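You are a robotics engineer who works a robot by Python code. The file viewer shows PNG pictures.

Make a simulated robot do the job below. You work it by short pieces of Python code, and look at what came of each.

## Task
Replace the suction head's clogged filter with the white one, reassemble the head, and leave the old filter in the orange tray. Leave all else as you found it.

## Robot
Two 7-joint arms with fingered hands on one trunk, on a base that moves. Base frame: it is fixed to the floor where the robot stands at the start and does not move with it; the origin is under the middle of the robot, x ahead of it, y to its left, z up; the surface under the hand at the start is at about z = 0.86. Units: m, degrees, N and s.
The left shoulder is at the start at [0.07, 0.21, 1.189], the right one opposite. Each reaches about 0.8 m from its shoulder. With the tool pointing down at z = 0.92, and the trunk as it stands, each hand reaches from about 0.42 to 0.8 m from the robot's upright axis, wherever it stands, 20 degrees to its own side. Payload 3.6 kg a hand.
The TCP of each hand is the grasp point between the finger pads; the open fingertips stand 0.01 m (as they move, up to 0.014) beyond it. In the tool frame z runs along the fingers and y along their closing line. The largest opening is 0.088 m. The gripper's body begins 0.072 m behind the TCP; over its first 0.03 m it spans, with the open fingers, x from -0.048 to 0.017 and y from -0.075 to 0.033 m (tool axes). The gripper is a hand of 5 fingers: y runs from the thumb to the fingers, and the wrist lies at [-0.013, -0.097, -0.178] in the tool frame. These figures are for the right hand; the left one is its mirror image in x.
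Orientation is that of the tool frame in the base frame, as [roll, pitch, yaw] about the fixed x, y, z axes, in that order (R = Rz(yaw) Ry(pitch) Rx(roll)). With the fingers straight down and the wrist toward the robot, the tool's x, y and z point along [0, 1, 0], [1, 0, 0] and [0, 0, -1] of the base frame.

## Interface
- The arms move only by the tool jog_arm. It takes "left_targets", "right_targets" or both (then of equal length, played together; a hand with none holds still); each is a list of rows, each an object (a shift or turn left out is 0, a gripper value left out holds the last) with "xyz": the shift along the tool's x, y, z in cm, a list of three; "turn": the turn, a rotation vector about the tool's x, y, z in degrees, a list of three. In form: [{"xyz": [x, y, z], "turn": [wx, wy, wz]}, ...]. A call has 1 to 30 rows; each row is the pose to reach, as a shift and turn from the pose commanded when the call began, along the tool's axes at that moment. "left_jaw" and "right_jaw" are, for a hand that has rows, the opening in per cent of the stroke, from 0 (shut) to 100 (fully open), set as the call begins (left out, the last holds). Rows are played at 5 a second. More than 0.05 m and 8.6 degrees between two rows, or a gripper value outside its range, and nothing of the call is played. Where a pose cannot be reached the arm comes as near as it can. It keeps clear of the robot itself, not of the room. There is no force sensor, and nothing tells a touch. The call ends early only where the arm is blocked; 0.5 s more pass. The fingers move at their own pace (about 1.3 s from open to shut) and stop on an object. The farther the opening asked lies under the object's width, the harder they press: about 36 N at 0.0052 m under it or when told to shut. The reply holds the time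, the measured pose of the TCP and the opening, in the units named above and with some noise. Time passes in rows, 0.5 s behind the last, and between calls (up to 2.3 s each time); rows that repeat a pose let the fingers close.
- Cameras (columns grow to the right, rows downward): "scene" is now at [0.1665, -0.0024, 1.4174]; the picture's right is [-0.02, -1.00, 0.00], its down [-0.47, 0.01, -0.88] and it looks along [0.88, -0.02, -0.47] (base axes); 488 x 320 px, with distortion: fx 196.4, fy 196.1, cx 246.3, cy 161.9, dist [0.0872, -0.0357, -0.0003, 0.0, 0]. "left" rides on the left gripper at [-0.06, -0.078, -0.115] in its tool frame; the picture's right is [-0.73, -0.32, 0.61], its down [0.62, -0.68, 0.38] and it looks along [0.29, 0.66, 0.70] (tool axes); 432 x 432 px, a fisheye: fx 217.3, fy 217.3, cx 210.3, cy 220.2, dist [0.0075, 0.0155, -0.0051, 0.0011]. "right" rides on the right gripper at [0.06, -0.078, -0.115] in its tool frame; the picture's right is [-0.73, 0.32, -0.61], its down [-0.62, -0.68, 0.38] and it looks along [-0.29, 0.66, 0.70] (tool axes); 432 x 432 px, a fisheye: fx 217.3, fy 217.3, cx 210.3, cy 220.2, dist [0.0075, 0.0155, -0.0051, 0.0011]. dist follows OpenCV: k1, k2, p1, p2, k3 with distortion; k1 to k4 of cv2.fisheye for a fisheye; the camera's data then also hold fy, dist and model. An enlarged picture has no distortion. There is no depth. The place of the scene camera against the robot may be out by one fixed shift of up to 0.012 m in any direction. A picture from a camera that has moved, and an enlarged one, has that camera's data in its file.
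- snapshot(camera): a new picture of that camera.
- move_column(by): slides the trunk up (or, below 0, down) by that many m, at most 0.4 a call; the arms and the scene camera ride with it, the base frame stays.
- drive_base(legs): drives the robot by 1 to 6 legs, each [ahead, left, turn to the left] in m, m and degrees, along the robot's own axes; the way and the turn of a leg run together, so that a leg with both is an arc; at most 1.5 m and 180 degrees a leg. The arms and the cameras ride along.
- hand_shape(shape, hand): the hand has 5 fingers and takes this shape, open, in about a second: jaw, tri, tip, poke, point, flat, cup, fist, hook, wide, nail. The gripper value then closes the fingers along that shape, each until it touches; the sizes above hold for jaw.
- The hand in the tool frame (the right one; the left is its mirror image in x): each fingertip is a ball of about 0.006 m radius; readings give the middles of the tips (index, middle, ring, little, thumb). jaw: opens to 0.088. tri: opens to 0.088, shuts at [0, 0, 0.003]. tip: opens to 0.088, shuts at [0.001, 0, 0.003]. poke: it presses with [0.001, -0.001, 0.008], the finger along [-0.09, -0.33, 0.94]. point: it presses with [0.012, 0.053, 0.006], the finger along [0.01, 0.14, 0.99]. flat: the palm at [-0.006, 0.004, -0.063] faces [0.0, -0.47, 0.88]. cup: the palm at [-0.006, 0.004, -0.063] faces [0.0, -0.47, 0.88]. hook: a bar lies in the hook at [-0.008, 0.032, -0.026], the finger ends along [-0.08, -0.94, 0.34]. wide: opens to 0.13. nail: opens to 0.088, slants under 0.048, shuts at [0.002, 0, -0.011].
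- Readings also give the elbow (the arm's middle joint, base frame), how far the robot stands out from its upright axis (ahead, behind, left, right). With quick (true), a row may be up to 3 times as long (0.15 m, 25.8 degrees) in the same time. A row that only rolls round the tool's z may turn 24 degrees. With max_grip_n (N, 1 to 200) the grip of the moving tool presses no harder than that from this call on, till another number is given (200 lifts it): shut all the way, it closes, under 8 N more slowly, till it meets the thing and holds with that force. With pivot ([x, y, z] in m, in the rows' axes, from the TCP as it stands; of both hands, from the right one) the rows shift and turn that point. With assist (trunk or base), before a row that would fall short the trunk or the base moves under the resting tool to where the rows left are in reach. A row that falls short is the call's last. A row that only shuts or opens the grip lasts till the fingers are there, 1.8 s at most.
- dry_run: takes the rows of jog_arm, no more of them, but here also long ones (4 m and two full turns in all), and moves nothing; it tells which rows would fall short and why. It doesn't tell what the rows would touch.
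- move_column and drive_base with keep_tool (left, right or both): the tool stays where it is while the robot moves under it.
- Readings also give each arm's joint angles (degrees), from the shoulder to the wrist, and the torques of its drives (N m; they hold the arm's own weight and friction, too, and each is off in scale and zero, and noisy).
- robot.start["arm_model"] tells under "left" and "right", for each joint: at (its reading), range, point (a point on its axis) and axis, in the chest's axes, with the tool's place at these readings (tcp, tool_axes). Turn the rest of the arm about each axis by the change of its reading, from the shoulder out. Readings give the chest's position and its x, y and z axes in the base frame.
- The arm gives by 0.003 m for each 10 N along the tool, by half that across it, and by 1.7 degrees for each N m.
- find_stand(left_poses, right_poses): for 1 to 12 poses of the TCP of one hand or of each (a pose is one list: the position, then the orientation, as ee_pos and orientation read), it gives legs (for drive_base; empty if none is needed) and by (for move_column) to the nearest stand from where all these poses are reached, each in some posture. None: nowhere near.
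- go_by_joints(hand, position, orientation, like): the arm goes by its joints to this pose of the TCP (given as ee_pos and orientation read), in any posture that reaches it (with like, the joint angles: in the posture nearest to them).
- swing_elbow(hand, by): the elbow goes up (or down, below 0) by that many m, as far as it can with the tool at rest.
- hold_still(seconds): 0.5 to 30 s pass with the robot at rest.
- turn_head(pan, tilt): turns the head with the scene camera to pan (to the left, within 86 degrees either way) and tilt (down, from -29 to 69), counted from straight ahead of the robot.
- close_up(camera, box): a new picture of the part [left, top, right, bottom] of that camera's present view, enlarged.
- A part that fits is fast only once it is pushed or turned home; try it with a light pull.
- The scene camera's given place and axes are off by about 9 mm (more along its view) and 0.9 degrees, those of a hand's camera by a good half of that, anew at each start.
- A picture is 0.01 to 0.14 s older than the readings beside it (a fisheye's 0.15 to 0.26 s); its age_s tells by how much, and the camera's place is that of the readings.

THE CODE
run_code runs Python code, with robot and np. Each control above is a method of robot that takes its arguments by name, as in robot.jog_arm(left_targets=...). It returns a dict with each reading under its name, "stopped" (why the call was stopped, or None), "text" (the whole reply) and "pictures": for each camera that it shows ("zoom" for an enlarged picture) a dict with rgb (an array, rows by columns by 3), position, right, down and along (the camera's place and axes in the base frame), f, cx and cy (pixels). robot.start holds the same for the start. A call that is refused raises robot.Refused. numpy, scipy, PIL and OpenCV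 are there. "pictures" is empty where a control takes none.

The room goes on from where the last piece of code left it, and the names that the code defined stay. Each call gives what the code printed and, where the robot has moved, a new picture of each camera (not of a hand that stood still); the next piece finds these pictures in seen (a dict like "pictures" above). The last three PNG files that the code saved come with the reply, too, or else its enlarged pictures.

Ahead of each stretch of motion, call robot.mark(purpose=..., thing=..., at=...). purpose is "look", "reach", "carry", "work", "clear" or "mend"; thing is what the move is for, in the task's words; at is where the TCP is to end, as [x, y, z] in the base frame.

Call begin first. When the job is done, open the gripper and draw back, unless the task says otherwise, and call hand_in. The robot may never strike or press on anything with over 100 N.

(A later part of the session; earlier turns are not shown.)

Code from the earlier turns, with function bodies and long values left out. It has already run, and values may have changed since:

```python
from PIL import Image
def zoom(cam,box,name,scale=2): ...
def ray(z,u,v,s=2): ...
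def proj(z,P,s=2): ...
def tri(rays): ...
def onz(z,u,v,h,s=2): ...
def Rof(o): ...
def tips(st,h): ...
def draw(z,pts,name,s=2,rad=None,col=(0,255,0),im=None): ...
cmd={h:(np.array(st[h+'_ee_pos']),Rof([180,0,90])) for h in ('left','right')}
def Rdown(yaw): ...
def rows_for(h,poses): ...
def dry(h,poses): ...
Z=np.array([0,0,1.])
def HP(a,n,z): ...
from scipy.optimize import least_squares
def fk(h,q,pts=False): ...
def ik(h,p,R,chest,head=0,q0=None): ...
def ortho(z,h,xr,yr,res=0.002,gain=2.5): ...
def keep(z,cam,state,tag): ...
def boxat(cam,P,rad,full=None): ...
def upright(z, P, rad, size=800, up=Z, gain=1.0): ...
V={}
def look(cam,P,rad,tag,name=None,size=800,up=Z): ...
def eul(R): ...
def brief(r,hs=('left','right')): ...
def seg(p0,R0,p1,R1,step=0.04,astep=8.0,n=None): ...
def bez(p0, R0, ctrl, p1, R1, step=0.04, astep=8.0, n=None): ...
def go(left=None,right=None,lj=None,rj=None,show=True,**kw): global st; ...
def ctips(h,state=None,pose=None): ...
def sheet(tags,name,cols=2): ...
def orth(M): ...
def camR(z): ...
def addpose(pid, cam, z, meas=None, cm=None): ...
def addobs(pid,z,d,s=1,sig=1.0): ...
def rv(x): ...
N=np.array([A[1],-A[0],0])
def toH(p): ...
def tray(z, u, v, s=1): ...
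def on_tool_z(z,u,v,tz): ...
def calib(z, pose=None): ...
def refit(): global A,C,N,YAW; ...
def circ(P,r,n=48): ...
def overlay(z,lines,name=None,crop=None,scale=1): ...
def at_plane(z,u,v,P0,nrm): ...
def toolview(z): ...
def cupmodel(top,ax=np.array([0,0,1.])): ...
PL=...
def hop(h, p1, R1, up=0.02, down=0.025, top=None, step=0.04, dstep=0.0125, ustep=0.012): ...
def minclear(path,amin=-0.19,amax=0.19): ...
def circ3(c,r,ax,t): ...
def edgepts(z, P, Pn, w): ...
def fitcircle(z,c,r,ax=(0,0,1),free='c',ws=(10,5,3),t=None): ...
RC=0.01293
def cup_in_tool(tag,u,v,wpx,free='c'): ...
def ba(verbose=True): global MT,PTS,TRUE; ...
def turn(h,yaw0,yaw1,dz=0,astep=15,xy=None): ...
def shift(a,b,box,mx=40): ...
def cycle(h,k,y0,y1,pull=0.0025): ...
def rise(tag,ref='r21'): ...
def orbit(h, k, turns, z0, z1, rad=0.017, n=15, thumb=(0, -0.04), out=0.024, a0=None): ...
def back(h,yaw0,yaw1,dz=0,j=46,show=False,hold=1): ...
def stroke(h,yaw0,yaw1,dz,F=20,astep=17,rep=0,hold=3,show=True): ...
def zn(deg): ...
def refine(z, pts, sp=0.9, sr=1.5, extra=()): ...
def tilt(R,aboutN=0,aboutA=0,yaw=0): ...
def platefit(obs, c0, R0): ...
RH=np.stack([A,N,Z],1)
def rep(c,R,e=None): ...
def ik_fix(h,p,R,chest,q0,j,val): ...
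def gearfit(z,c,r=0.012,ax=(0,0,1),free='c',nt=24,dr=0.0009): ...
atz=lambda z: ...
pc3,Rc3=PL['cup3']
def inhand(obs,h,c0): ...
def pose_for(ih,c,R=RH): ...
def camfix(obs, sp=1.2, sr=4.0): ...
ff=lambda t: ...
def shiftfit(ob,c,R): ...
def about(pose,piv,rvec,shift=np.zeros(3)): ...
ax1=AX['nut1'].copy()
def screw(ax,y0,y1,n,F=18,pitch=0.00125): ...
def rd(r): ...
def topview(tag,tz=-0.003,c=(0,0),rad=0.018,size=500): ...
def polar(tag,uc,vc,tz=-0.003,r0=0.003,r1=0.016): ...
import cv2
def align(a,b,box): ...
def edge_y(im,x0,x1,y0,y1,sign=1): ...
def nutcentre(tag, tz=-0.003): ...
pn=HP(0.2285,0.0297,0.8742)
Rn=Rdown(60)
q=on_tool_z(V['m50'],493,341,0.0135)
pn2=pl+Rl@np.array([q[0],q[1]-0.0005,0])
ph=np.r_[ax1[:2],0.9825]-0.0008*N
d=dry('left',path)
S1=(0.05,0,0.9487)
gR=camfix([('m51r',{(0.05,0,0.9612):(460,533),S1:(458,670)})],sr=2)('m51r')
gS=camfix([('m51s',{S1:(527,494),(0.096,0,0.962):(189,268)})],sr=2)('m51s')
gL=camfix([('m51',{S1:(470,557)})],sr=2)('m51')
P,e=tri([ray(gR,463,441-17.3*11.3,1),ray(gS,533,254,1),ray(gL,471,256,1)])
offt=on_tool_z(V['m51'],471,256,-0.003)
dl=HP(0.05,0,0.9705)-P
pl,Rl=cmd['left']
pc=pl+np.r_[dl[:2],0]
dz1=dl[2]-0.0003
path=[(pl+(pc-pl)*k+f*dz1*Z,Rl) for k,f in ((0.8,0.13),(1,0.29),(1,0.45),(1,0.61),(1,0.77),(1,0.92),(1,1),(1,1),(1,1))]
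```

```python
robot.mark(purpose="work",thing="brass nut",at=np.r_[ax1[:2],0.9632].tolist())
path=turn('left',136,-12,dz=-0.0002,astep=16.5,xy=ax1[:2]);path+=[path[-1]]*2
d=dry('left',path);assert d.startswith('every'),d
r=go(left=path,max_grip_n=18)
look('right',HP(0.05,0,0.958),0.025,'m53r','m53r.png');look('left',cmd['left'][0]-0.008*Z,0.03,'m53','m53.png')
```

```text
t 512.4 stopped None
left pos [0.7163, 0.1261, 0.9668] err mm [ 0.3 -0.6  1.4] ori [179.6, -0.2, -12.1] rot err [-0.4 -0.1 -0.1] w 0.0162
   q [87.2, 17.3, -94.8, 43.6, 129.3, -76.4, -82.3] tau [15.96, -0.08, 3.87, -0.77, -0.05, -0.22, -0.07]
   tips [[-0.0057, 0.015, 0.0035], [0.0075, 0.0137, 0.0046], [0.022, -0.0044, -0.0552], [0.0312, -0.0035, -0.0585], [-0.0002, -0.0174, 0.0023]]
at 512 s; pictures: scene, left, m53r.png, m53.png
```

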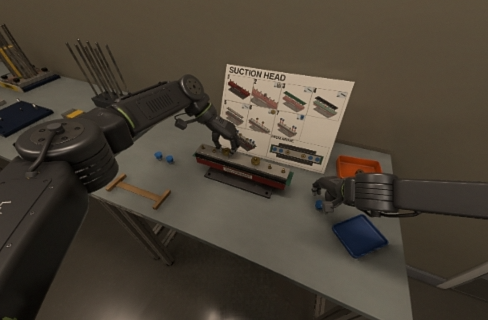

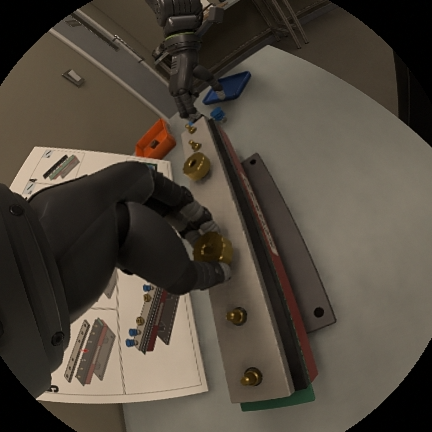

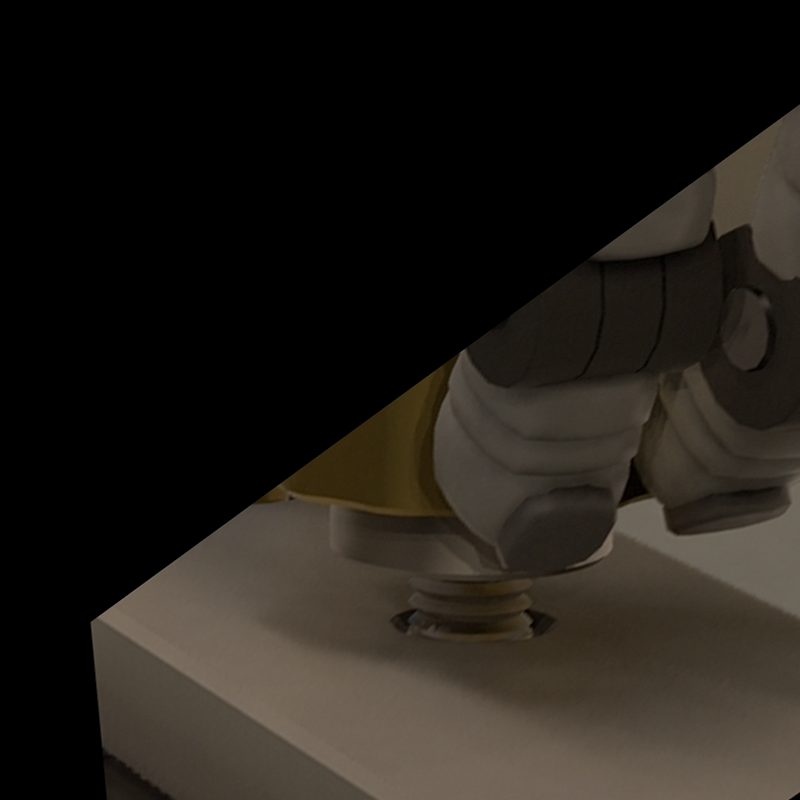

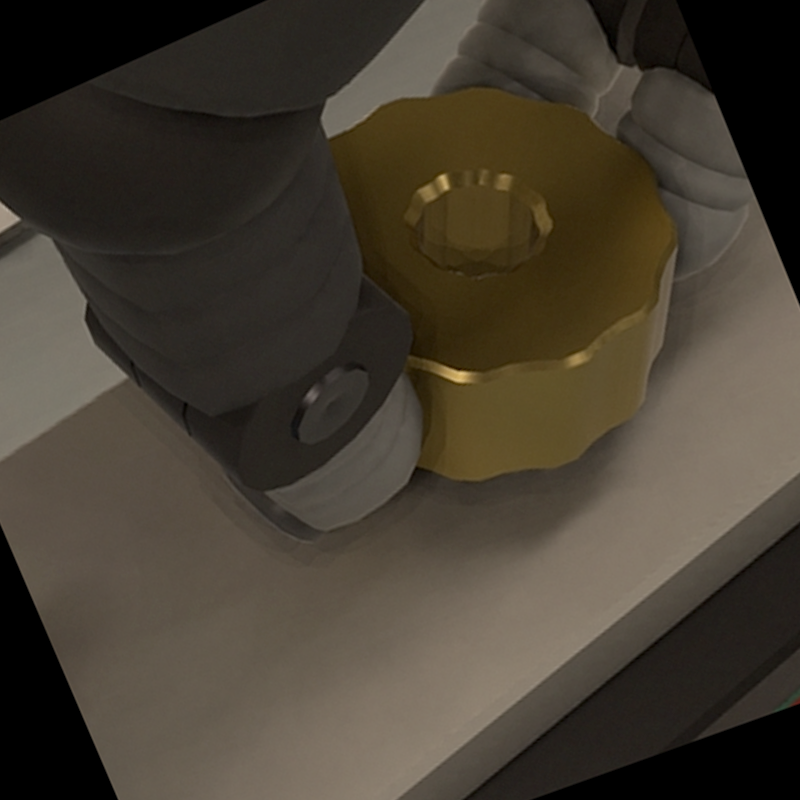

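```python
def screw(ax,y0,y1,n,F=18,z0=None,per=0.00046):
    for i in range(n):
        p,R=cmd['left'];dz=(z0-p[2]) if (z0 is not None and i==0) else 0.0
        r=go(left=[cmd['left']]+turn('left',y1,y0,dz=dz,astep=21.5,xy=ax[:2]),lj=46,show=False)
        if r['stopped']: return r
        r=stroke('left',y0,y1,-per,F=F,show=False);rd(r)
        if r['stopped']: return r
    return r
r=screw(ax1,136,-12,5,z0=0.9672)
look('right',HP(0.05,0,0.958),0.025,'m54r','m54r.png')
```

```text
519.5 None err [0.2 0.8 0.8] ori [179.7, 0.0, -12.0] w 0.018 tau [0.28, -0.32, 0.03] [-0.0079, 0.0152, 0.0029] [0.0066, 0.015, 0.0027] [-0.0004, -0.0171, 0.0011]
526.5 None err [ 1.4 -0.   0.1] ori [179.5, 0.1, -12.1] w 0.018 tau [0.04, 0.29, -0.2] [-0.0078, 0.015, 0.0025] [0.0087, 0.0154, 0.0029] [-0.0007, -0.0166, 0.0023]
533.4 None err [ 0.3  1.  -0.7] ori [179.7, -0.3, -11.8] w 0.019 tau [0.13, -0.11, -0.08] [-0.0088, 0.0148, 0.0026] [0.0077, 0.0146, 0.0029] [-0.0012, -0.0174, 0.0017]
540.4 None err [ 0.2  1.1 -0.1] ori [179.5, -0.4, -12.0] w 0.0179 tau [0.23, 0.26, -0.14] [-0.008, 0.0149, 0.0042] [0.0078, 0.0149, 0.0045] [0.0001, -0.0171, 0.0019]
547.4 None err [-0.4  2.1  1.6] ori [179.7, 0.3, -12.0] w 0.0188 tau [0.55, 0.3, -0.08] [-0.0082, 0.0143, 0.0044] [0.008, 0.0171, 0.0029] [-0.0014, -0.0166, 0.0018]
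at 547 s; pictures: scene, m54r.png
```

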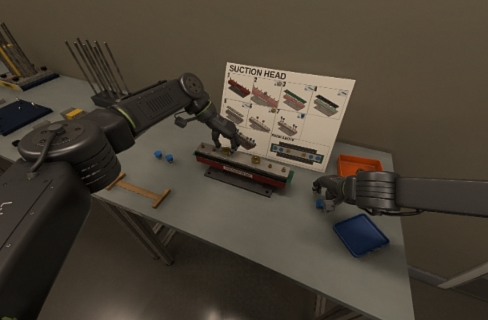

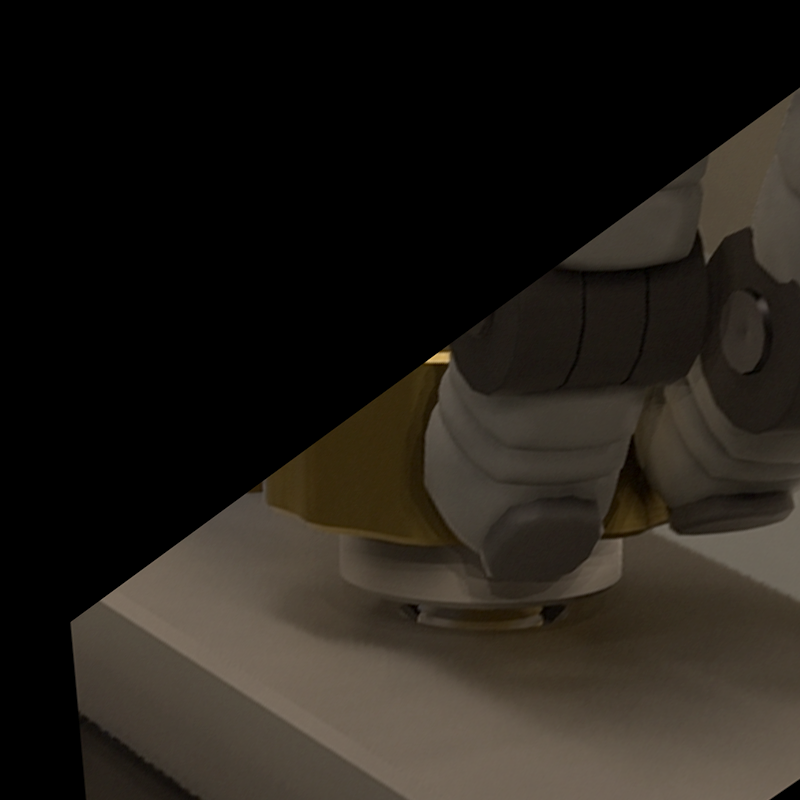

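```python
r=screw(ax1,136,-12,4,per=0.00043)
look('right',HP(0.05,0,0.958),0.025,'m55r','m55r.png');print(cmd['left'][0])
```

```text
554.3 None err [-0.2  0.2  1.3] ori [179.6, 0.1, -12.2] w 0.0184 tau [0.12, 0.14, -0.13] [-0.0071, 0.0161, 0.0036] [0.0068, 0.0165, 0.0034] [-0.001, -0.0166, 0.0021]
561.3 None err [ 0.3 -0.7  0.7] ori [179.9, -0.3, -11.9] w 0.0168 tau [-0.2, 0.06, -0.11] [-0.007, 0.0151, 0.0044] [0.0081, 0.0149, 0.004] [-0.0007, -0.0165, 0.0018]
568.5 None err [ 0.   2.2 -0.2] ori [179.8, 0.2, -12.1] w 0.0185 tau [0.55, 0.36, -0.06] [-0.0085, 0.0152, 0.0029] [0.007, 0.016, 0.0031] [-0.0006, -0.0171, 0.0024]
575.8 None err [-0.8  1.7  1.1] ori [179.4, 0.1, -12.1] w 0.0166 tau [0.46, 0.09, -0.08] [-0.0079, 0.014, 0.0025] [0.0095, 0.0151, 0.0032] [-0.0008, -0.0147, 0.002]
[0.716  0.1267 0.9632]
at 576 s; pictures: scene, m55r.png
```

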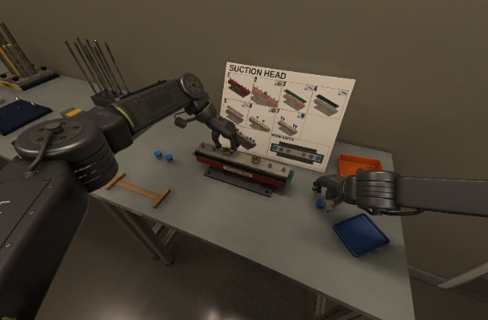

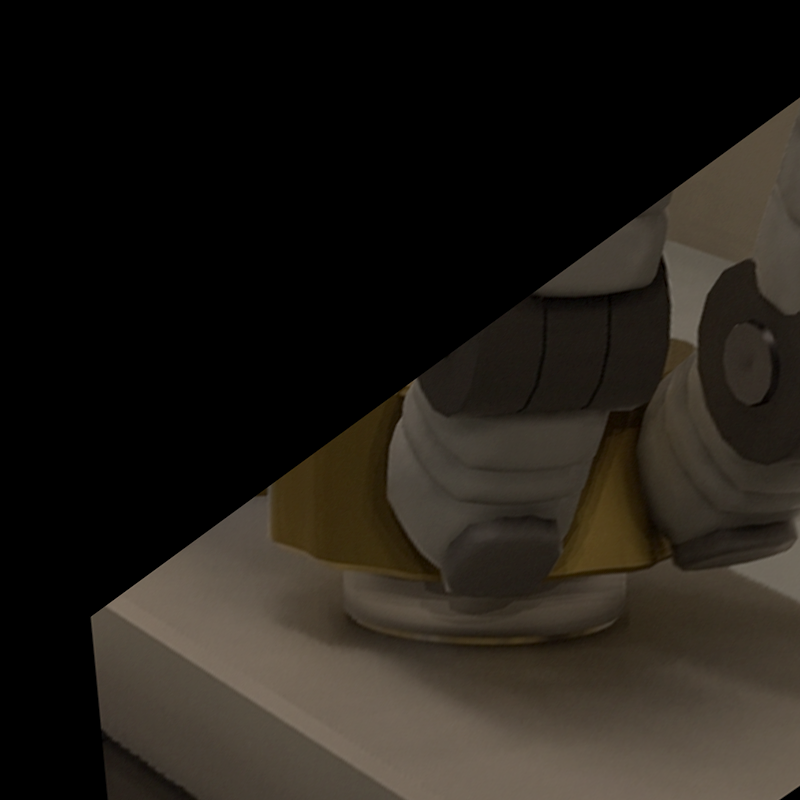

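```python
def phase(tag,tz=-0.003):
    z=toolview(V[tag]);im=V[tag]['rgb'].astype(float)
    m=((im[...,0]-im[...,2])>0.45*im[...,0])&(im[...,0]>35)
    c=on_tool_z(V[tag],*nutcentre(tag),tz)[:2];th=np.radians(np.arange(35,145,1.0));rs=[]
    for t in th:
        rr=np.linspace(0.009,0.016,280);P=np.c_[c[0]+rr*np.cos(t),c[1]+rr*np.sin(t),np.full(280,tz)];uv=np.clip(proj(z,P,1).round().astype(int),0,799)
        k=np.where(m[uv[:,1],uv[:,0]])[0];rs.append(rr[k[-1]]*1000 if len(k) else 13.3)
    rs=np.array(rs);M=np.c_[np.ones_like(th),np.cos(th),np.sin(th),np.cos(12*th),np.sin(12*th)]
    s=least_squares(lambda x:M@x-rs,np.r_[13.3,0,0,0,0],loss='cauchy',f_scale=0.15).x
    return round(np.degrees(np.arctan2(s[4],s[3]))/12%30,1),round(np.hypot(s[3],s[4]),2)
print([(t,phase(t)) for t in ('m43a','m45a','m45b','m46','m47','m48','m49a','m49b')])
```

```text
[('m43a', (np.float64(29.9), np.float64(0.27))), ('m45a', (np.float64(5.0), np.float64(0.29))), ('m45b', (np.float64(0.2), np.float64(0.3))), ('m46', (np.float64(21.1), np.float64(0.31))), ('m47', (np.float64(19.6), np.float64(0.31))), ('m48', (np.float64(12.1), np.float64(0.29))), ('m49a', (np.float64(12.4), np.float64(0.27))), ('m49b', (np.float64(27.4), np.float64(0.28)))]
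at 576 s; pictures: none, as the robot has not moved
```

```python
r=go(left=[cmd['left']]+turn('left',-12,136,dz=0.0,astep=21.5,xy=ax1[:2]),lj=46,show=False)
r=stroke('left',136,64,-0.0002,F=22,astep=15,rep=2,show=False);rd(r)
y=64;look('left',cmd['left'][0]-0.008*Z,0.03,'m56_0');ph0=phase('m56_0');print(y,ph0);tags=['m56_0']
for i in range(4):
    p=turn('left',y,y-19,dz=0,astep=9.5);y-=19
    r=go(left=p+[p[-1]]*2,max_grip_n=22,show=False);rd(r)
    t=f'm56_{i+1}';look('left',cmd['left'][0]-0.008*Z,0.03,t);ph1=phase(t);tags.append(t)
    lag=(ph0[0]-ph1[0]+5)%30-5;print(y,ph1,'lag',round(lag,1));ph0=ph1
    if lag>13: break
Image.fromarray(np.vstack([polar(t,*nutcentre(t)) for t in tags])).save('pol.png');Image.fromarray(V[tags[-1]]['rgb']).save('m56.png')
```

```text
585.0 None err [0.4 1.1 0. ] ori [179.7, -0.1, 64.4] w 0.0193 tau [-0.4, 0.76, -0.14] [-0.0064, 0.0151, 0.0023] [0.0078, 0.0139, 0.0027] [-0.0049, -0.0173, 0.0019]
64 (np.float64(1.1), np.float64(0.27))
586.0 None err [0.8 2.2 1.2] ori [179.7, 0.2, 45.4] w 0.0189 tau [0.47, 0.79, -0.19] [-0.0075, 0.0159, 0.0028] [0.0063, 0.0153, 0.0024] [-0.0005, -0.017, 0.002]
45 (np.float64(19.3), np.float64(0.28)) lag 11.8
587.2 None err [ 9.1 -0.1  3. ] ori [179.3, -0.6, 26.3] w 0.0076 tau [2.27, -3.96, 0.42] [-0.0059, 0.0115, 0.0028] [0.005, 0.0079, 0.0033] [0.007, 0.0052, -0.0053]
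26 (np.float64(9.8), np.float64(0.07)) lag 9.5
588.4 None err [ 5.7 -5.3  4.4] ori [179.3, -0.2, 7.3] w 0.0013 tau [-0.08, -4.09, 0.14] [-0.0132, 0.0079, 0.0026] [0.0057, 0.0064, 0.0024] [0.009, 0.0047, -0.0044]
Traceback (most recent call last):
  File "code176", line 7, in <module>
    t=f'm56_{i+1}';look('left',cmd['left'][0]-0.008*Z,0.03,t);ph1=phase(t);tags.append(t)
                                                                  ~~~~~^^^
  File "code175", line 4, in phase
    c=on_tool_z(V[tag],*nutcentre(tag),tz)[:2];th=np.radians(np.arange(35,145,1.0));rs=[]
                        ~~~~~~~~~^^^^^
  File "code166", line 12, in nutcentre
    pts=np.array(pts);s=least_squares(lambda x:(np.linalg.norm(pts-x,axis=1)-0.0133)*1000,c,loss='cauchy',f_scale=0.4);c=s.x
                        ~~~~~~~~~~~~~^^^^^^^^^^^^^^^^^^^^^^^^^^^^^^^^^^^^^^^^^^^^^^^^^^^^^^^^^^^^^^^^^^^^^^^^^^^^^^^^^
  File "code166", line 12, in <lambda>
    pts=np.array(pts);s=least_squares(lambda x:(np.linalg.norm(pts-x,axis=1)-0.0133)*1000,c,loss='cauchy',f_scale=0.4);c=s.x
                                                               ~~~^~
ValueError: operands could not be broadcast together with shapes (0,) (2,)
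at 588 s; pictures: scene, left, 1058_zoom.png, 1061_zoom.png, 1064_zoom.png
```

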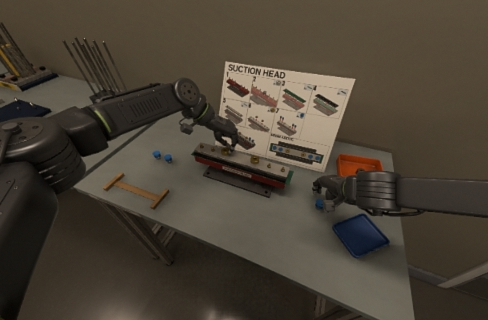

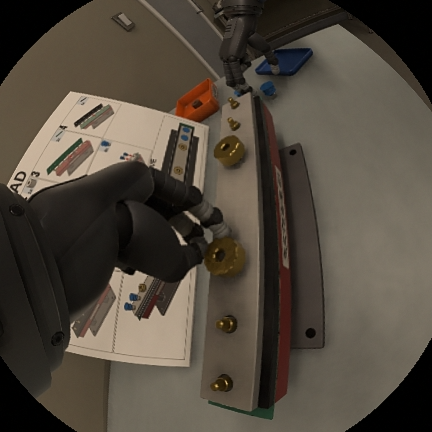

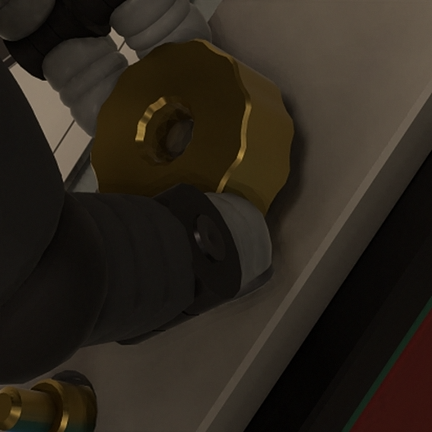

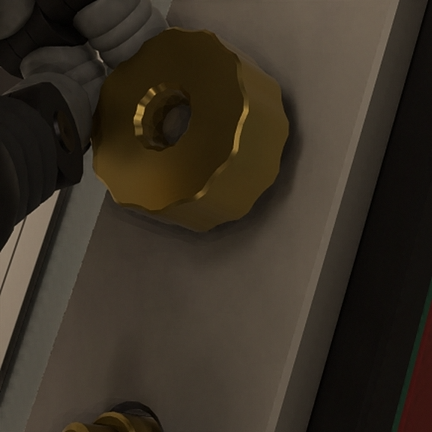

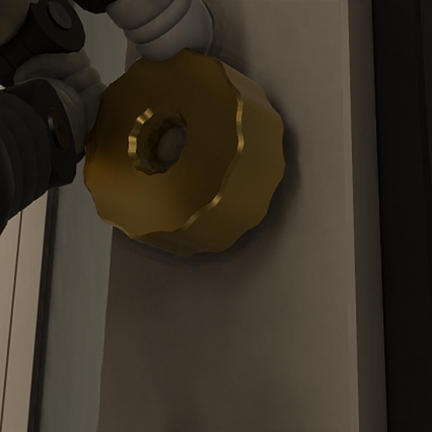

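```python
pl,Rl=cmd['left']
robot.mark(purpose="clear",thing="brass nut",at=(pl+0.018*Z).tolist())
off=np.array([0.005,-0.005,0])
r=go(left=[(pl+off*0.7+0.003*Z,Rl),(pl+off+0.008*Z,Rl),(pl+off+0.014*Z,Rdown(13)),(pl+0.5*off+0.018*Z,Rdown(21)),(pl+0.019*Z,Rdown(29)),(pl+0.019*Z,Rdown(36)),(pl+0.019*Z,Rdown(36)),(pl+0.019*Z,Rdown(36))],lj=46,max_grip_n=22)
look('left',HP(0.05,0,0.96),0.03,'m57','m57.png');look('right',HP(0.05,0,0.958),0.025,'m57r','m57r.png')
Image.fromarray(np.hstack([cv2.resize(V[t]['rgb'],(400,400),interpolation=cv2.INTER_AREA) for t in ('m56_0','m56_1','m56_2','m56_3')])).save('seq.png')
```

```text
t 590.1 stopped None
left pos [0.7158, 0.1265, 0.9824] err mm [-0.2 -0.2  0.4] ori [179.7, 0.2, 35.9] rot err [-0.4 -0.  -0.1] w 0.0415
   q [99.4, 31.5, -109.2, 79.3, 109.0, -40.8, -13.2] tau [15.73, -0.85, 6.43, -0.86, 0.04, 0.42, 0.0]
   tips [[-0.007, 0.0254, 0.004], [0.0066, 0.0267, 0.0032], [0.0206, -0.006, -0.0472], [0.0308, -0.0081, -0.0518], [-0.0006, -0.0267, 0.0028]]
at 590 s; pictures: scene, left, m57.png, m57r.png, seq.png
```

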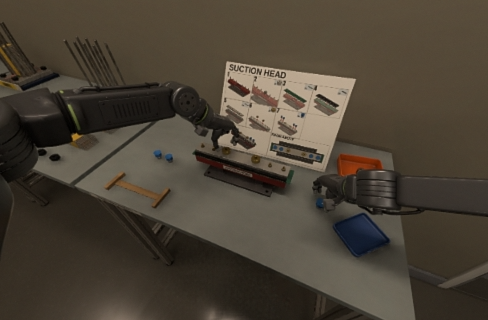

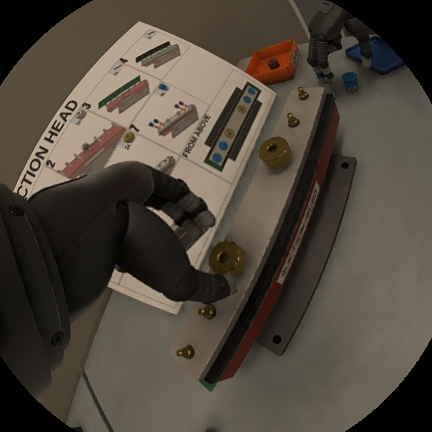

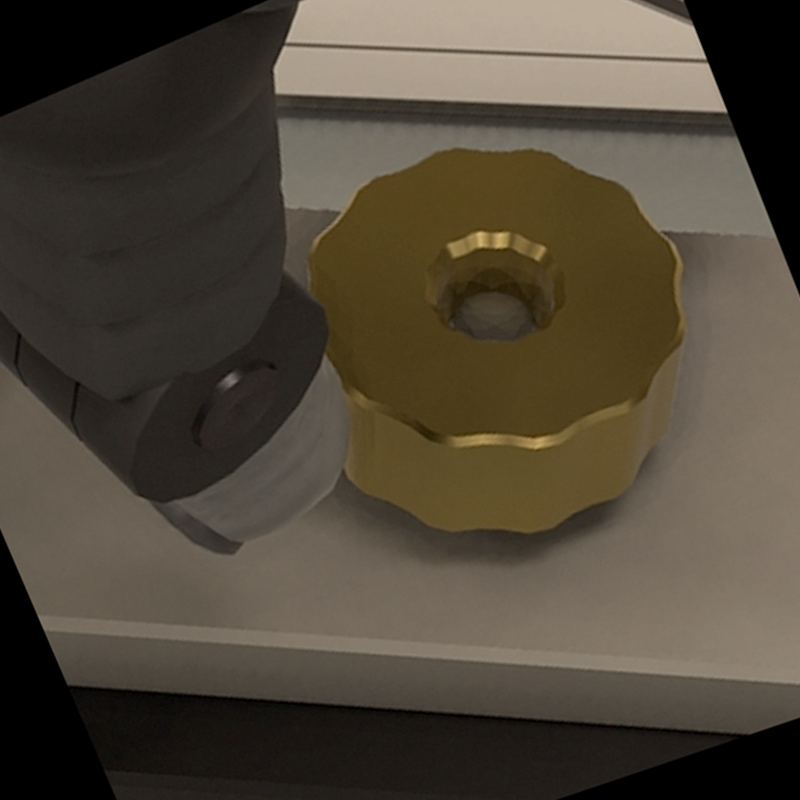

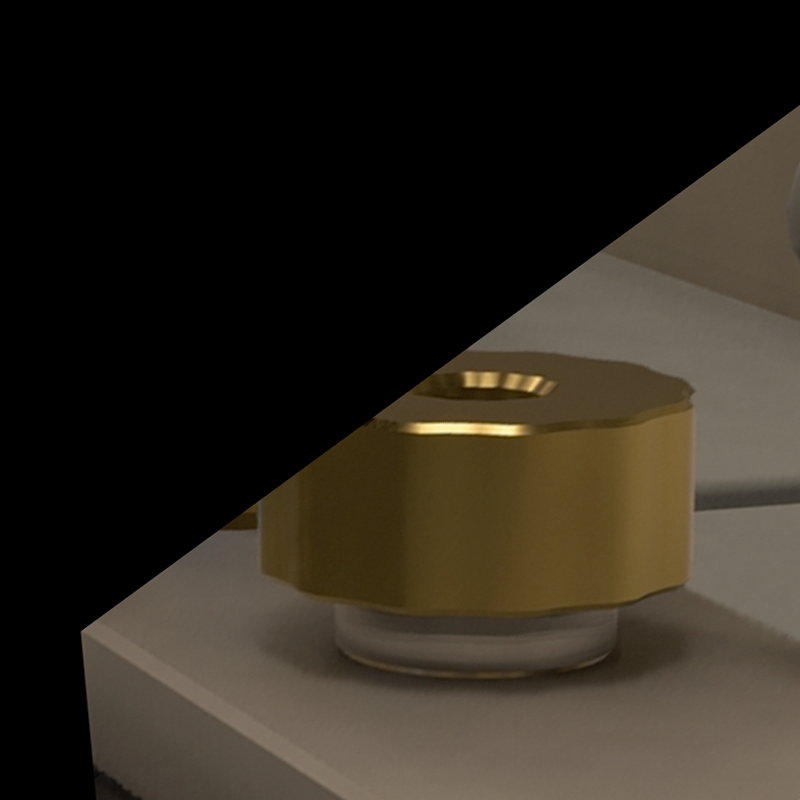

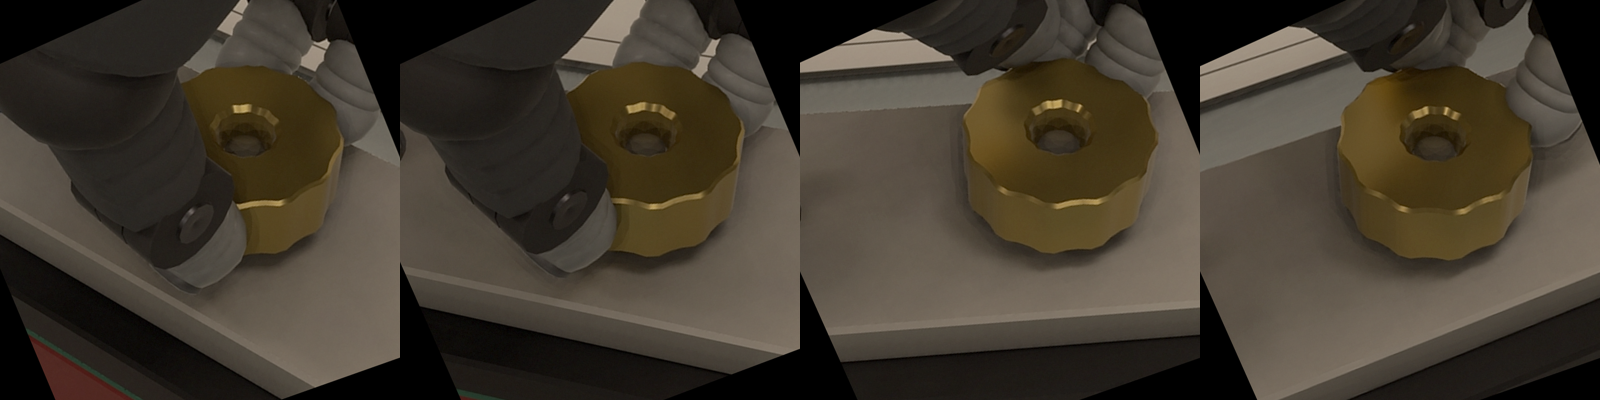

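```python
def wphase(tag,u,v,zt=0.9663,arcs=((-70,70),)):
    # lobes' phase in the head frame, from the far outline of the top face
    w=calib(V[tag]);c=onz(w,u,v,zt,1);im=V[tag]['rgb'].astype(float)
    m=((im[...,0]-im[...,2])>0.45*im[...,0])&(im[...,0]>35)
    d=c-w['position'];a0=np.arctan2(d[1],d[0]);th=np.concatenate([a0+np.radians(np.arange(a,b,1.0)) for a,b in arcs]);rs=[]
    for t in th:
        rr=np.linspace(0.009,0.016,280);P=np.c_[c[0]+rr*np.cos(t),c[1]+rr*np.sin(t),np.full(280,zt)];uv=np.clip(proj(w,P,1).round().astype(int),0,799)
        k=np.where(m[uv[:,1],uv[:,0]])[0];rs.append(rr[k[-1]]*1000 if len(k) else 13.3)
    rs=np.array(rs);M=np.c_[np.ones_like(th),np.cos(th),np.sin(th),np.cos(12*th),np.sin(12*th)]
    s=least_squares(lambda x:M@x-rs,np.r_[13.3,0,0,0,0],loss='cauchy',f_scale=0.15).x
    return round(float(-np.degrees(np.arctan2(s[4],s[3]))/12%30),1),round(float(np.hypot(s[3],s[4])),2),round(float(s[0]),2)
for t,(u,v),arc in (('m56_0',(493,260),((-80,30),)),('m56_1',(494,256),((-80,30),)),('m56_2',(519,253),((-85,85),)),('m56_3',(471,266),((-40,85),)),('m57',(496,285),((-85,80),))): print(t,wphase(t,u,v,arcs=arc))
```

```text
m56_0 (26.8, 0.25, 13.51)
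m56_1 (4.0, 0.27, 13.32)
m56_2 (3.8, 0.27, 13.34)
m56_3 (2.2, 0.32, 13.38)
m57 (1.6, 0.31, 13.51)
at 590 s; pictures: none, as the robot has not moved
```

```python
ks=[k for k in V if not k.startswith('m')][:72]
tiles=[]
for k in ks:
    t=cv2.resize(V[k]['rgb'],(150,150),interpolation=cv2.INTER_AREA).copy();cv2.putText(t,k,(3,16),cv2.FONT_HERSHEY_SIMPLEX,0.55,(255,255,0),1);tiles.append(t)
while len(tiles)%9: tiles.append(np.zeros((150,150,3),np.uint8))
Image.fromarray(np.vstack([np.hstack(tiles[i:i+9]) for i in range(0,len(tiles),9)])).save('sheet.png')
```

```text
at 590 s; pictures: sheet.png
```

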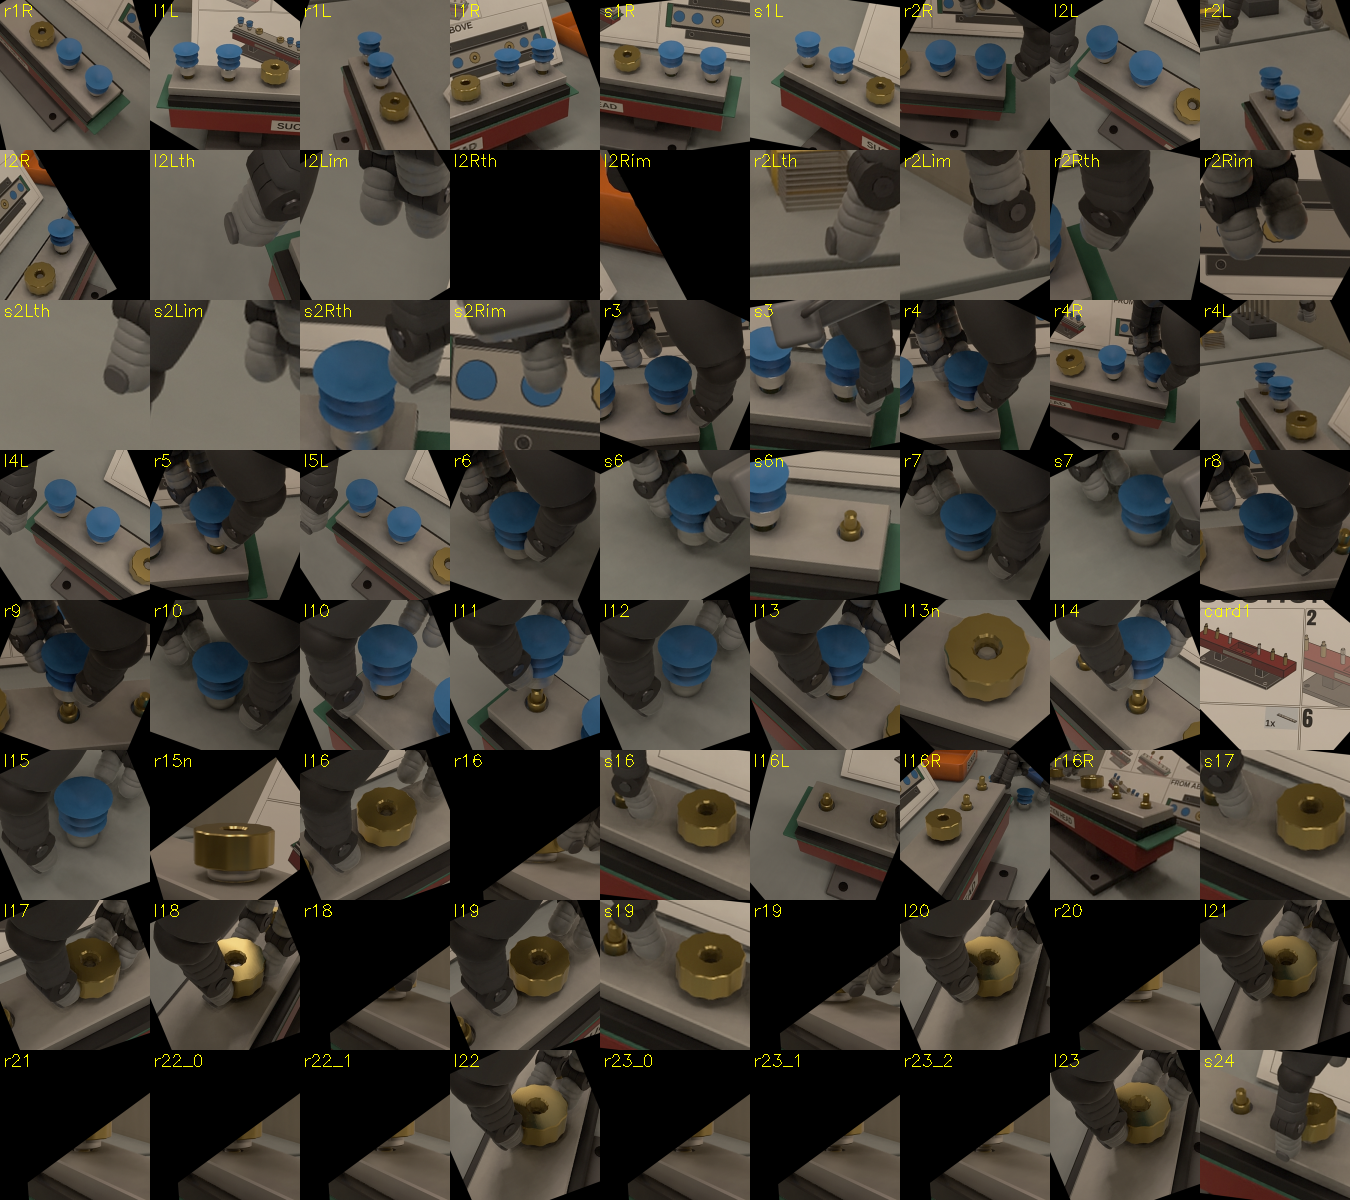

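```python
for t in ('l13n','l16'):
    w=calib(V[t]);uv=proj(w,np.array([HP(0.05,0,0.9663)]),1)[0];print(t,np.round(uv),wphase(t,*uv,arcs=((-70,70),)))
Image.fromarray(np.hstack([V['l16']['rgb'][100:650,150:750],V['m57']['rgb'][100:650,150:750]])).save('cmp.png')
Image.fromarray(np.hstack([V['r15n']['rgb'][250:750,150:750],V['m50r']['rgb'][200:700,150:750]])).save('cmp2.png')
```

```text
l13n [476. 262.] (0.1, 0.3, 13.54)
l16 [476. 312.] (28.4, 0.3, 13.29)
at 590 s; pictures: cmp.png, cmp2.png
```

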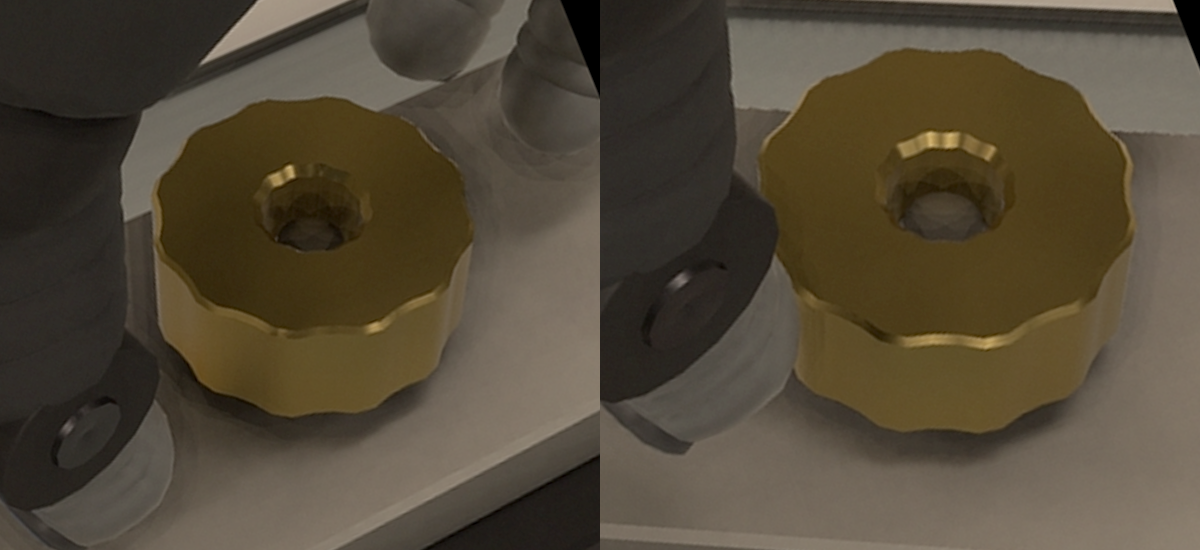

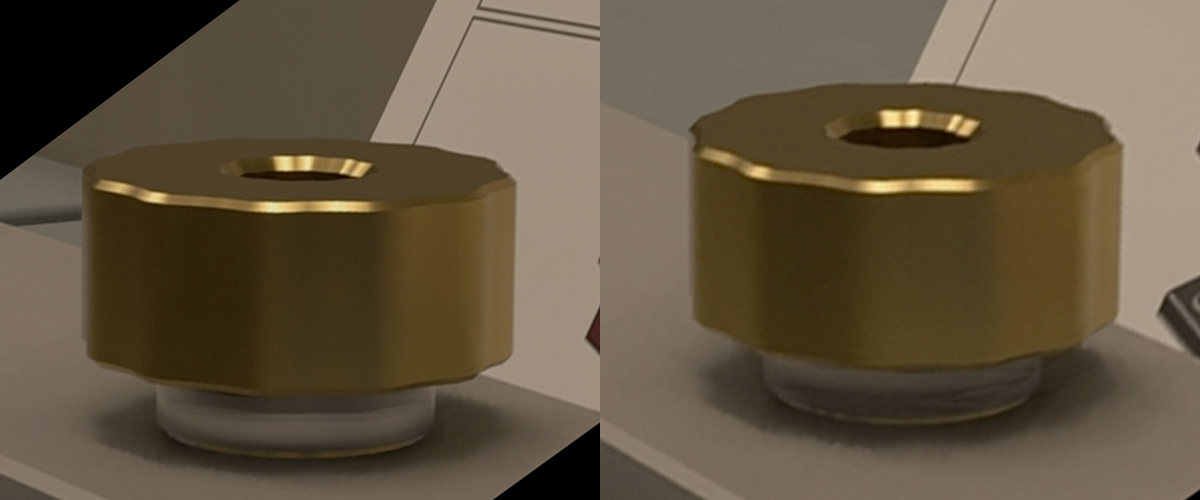

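```python
pn=np.r_[ax1[:2],0.9629]
robot.mark(purpose="work",thing="brass nut",at=pn.tolist())
r=go(left=[(pn+0.013*Z,Rdown(44)),(pn+0.006*Z,Rdown(52)),(pn+0.0015*Z,Rdown(60)),(pn,Rdown(68))],max_grip_n=20,show=False)
r=go(left=[cmd['left']]*3+turn('left',68,53,dz=0,astep=5)+[(pn,Rdown(53))]*3,lj=0,max_grip_n=20,show=False);rd(r)
look('left',cmd['left'][0]-0.008*Z,0.03,'m58','m58.png');print(phase('m58'),'world phase',round((phase('m58')[0]-r['left_orientation'][2])%30,1))
```

```text
594.0 None err [0.1 1.  0.6] ori [180.0, 0.1, 53.2] w 0.0192 tau [-0.04, 0.81, -0.02] [-0.0064, 0.0148, 0.003] [0.0078, 0.0136, 0.003] [-0.0032, -0.0173, 0.002]
(np.float64(26.3), np.float64(0.3)) world phase 3.1
at 594 s; pictures: scene, left, m58.png
```

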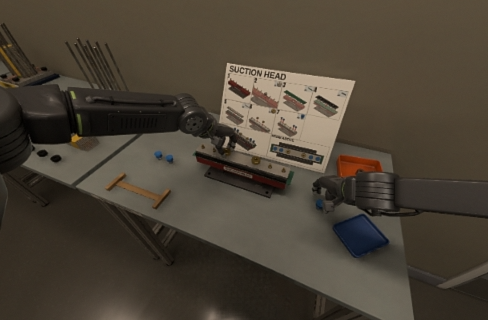

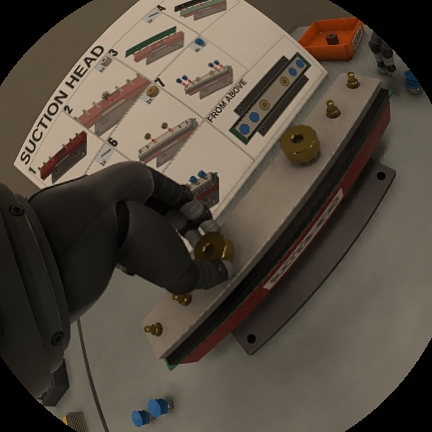

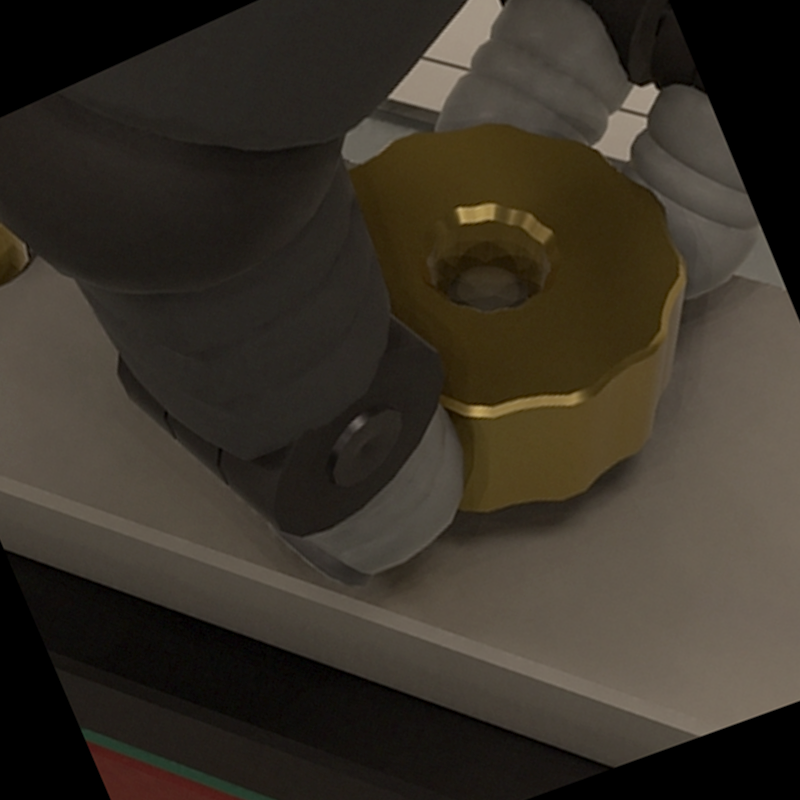

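```python
pl,Rl=cmd['left']
robot.mark(purpose="clear",thing="brass nut",at=(pl+0.022*Z).tolist())
r=go(left=[(pl,Rl)]*2+[(pl+0.006*Z,Rl),(pl+0.02*Z,Rl)],lj=48,max_grip_n=16,show=False)
pc2,Rc2=PL['cup2']
robot.mark(purpose="reach",thing="blue cup",at=pc2.tolist())
pl,Rl=cmd['left']
path=bez(pl,Rl,[HP(0.07,0,1.01),HP(0.18,-0.02,1.0),HP(0.275,-0.035,1.01),HP(0.265,-0.035,0.96)],pc2+0.02*Z,Rc2,step=0.04)
path+=[path[-1]]*2
print([np.round(toH(p),3).tolist() for p,R in path]);d=dry('left',path);assert d.startswith('every'),d
r=go(left=path,max_grip_n=16)
look('left',pc2,0.035,'m59','m59.png'); look('right',pc3,0.035,'m59r','m59r.png'); print(RC)
```

```text
[[0.066, -0.001, 0.992], [0.09, -0.005, 0.998], [0.12, -0.01, 1.0], [0.154, -0.015, 1.0], [0.189, -0.021, 0.997], [0.223, -0.027, 0.989], [0.251, -0.032, 0.971], [0.264, -0.035, 0.944], [0.265, -0.036, 0.918], [0.265, -0.036, 0.9], [0.265, -0.036, 0.9], [0.265, -0.036, 0.9]]
t 599.2 stopped None
left pos [0.7606, 0.3399, 0.9004] err mm [-0.3 -0.2  0.4] ori [-179.9, 0.0, 74.9] rot err [ 0.   0.1 -0.1] w 0.0424
   q [96.8, 43.5, -123.7, 70.7, 96.2, -28.1, 14.1] tau [15.12, -1.71, 5.68, -1.51, -0.07, 0.4, -0.01]
   tips [[-0.0084, 0.0272, 0.003], [0.006, 0.0265, 0.0028], [0.021, -0.0062, -0.0465], [0.0303, -0.0063, -0.0525], [0.0002, -0.0276, 0.0031]]
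0.01293
at 599 s; pictures: scene, left, m59.png, m59r.png
```

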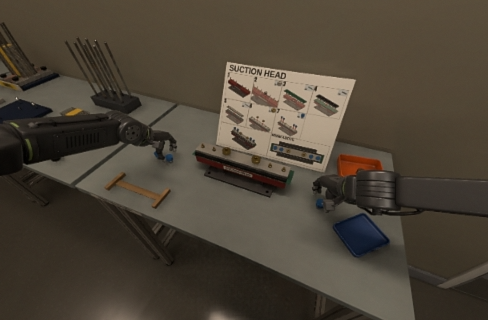

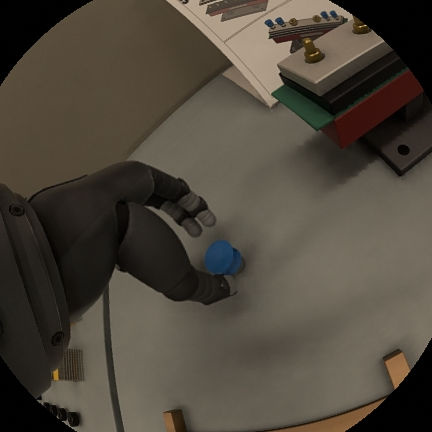

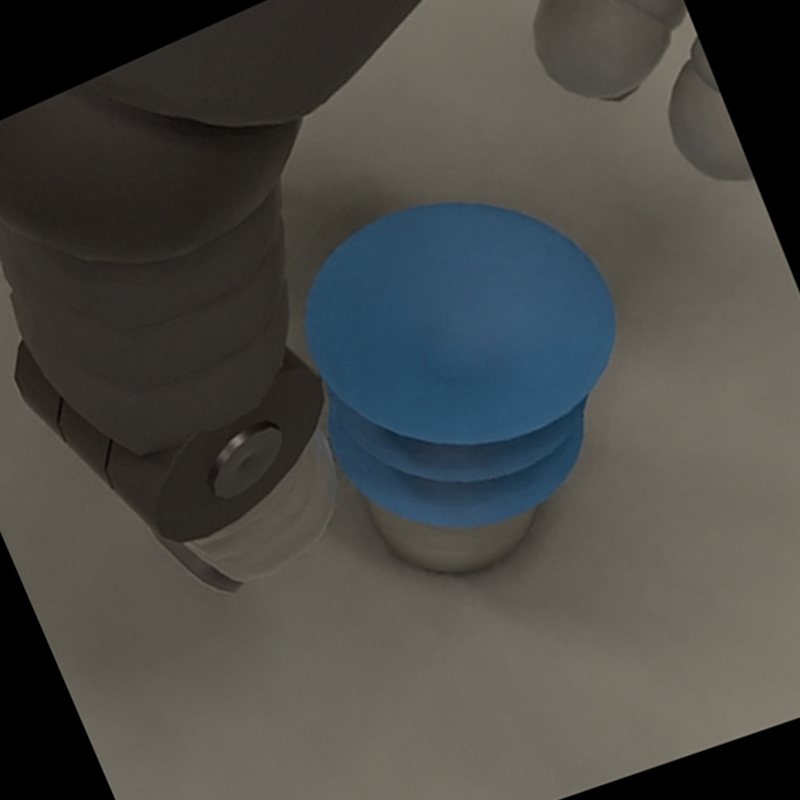

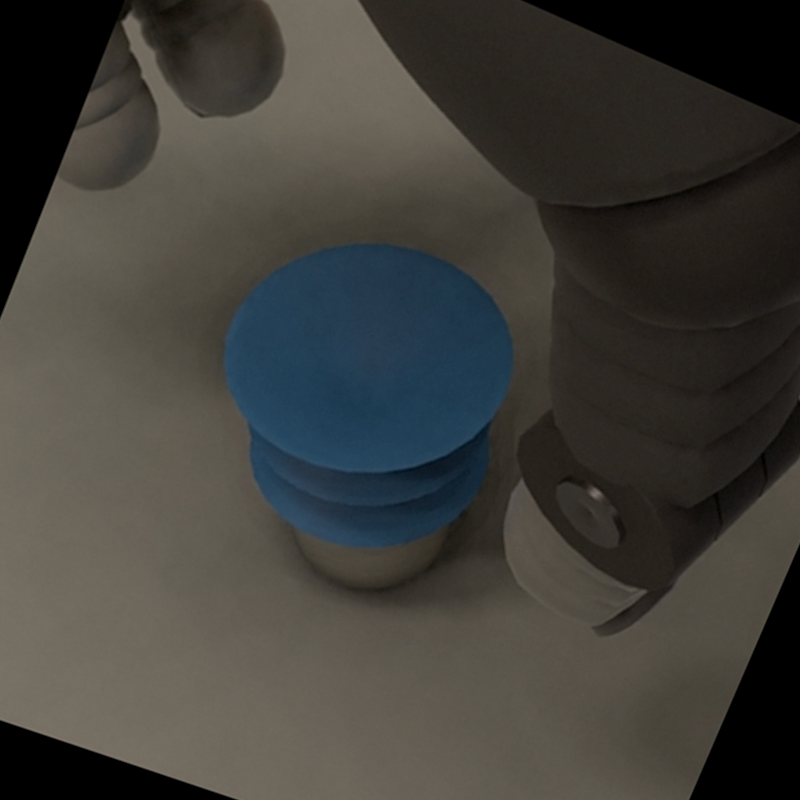

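```python
for t,u,v,wd,h in (('m59',460,323,308,'left'),('m59r',369,357,287,'right')):
    c,r_,tl,q=cup_in_tool(t,u,v,wd);print(h,np.round(c*1000,1),q,'top z',round(cmd[h][0][2]-c[2],4))
for t,h in (('l10','left'),('l11','left'),('l13','left'),('l14','left'),('r5','right'),('r9','right')):
    pass
Image.fromarray(np.hstack([cv2.resize(V[t]['rgb'],(400,400),interpolation=cv2.INTER_AREA) for t in ('l13','l14','r8','r9')])).save('seq.png')
```

```text
left [ 1.5 -0.4 10.6] 0.9777777777777777 top z 0.8894
right [-2.4  0.7 14.5] 0.9888888888888889 top z 0.8875
at 599 s; pictures: seq.png
```

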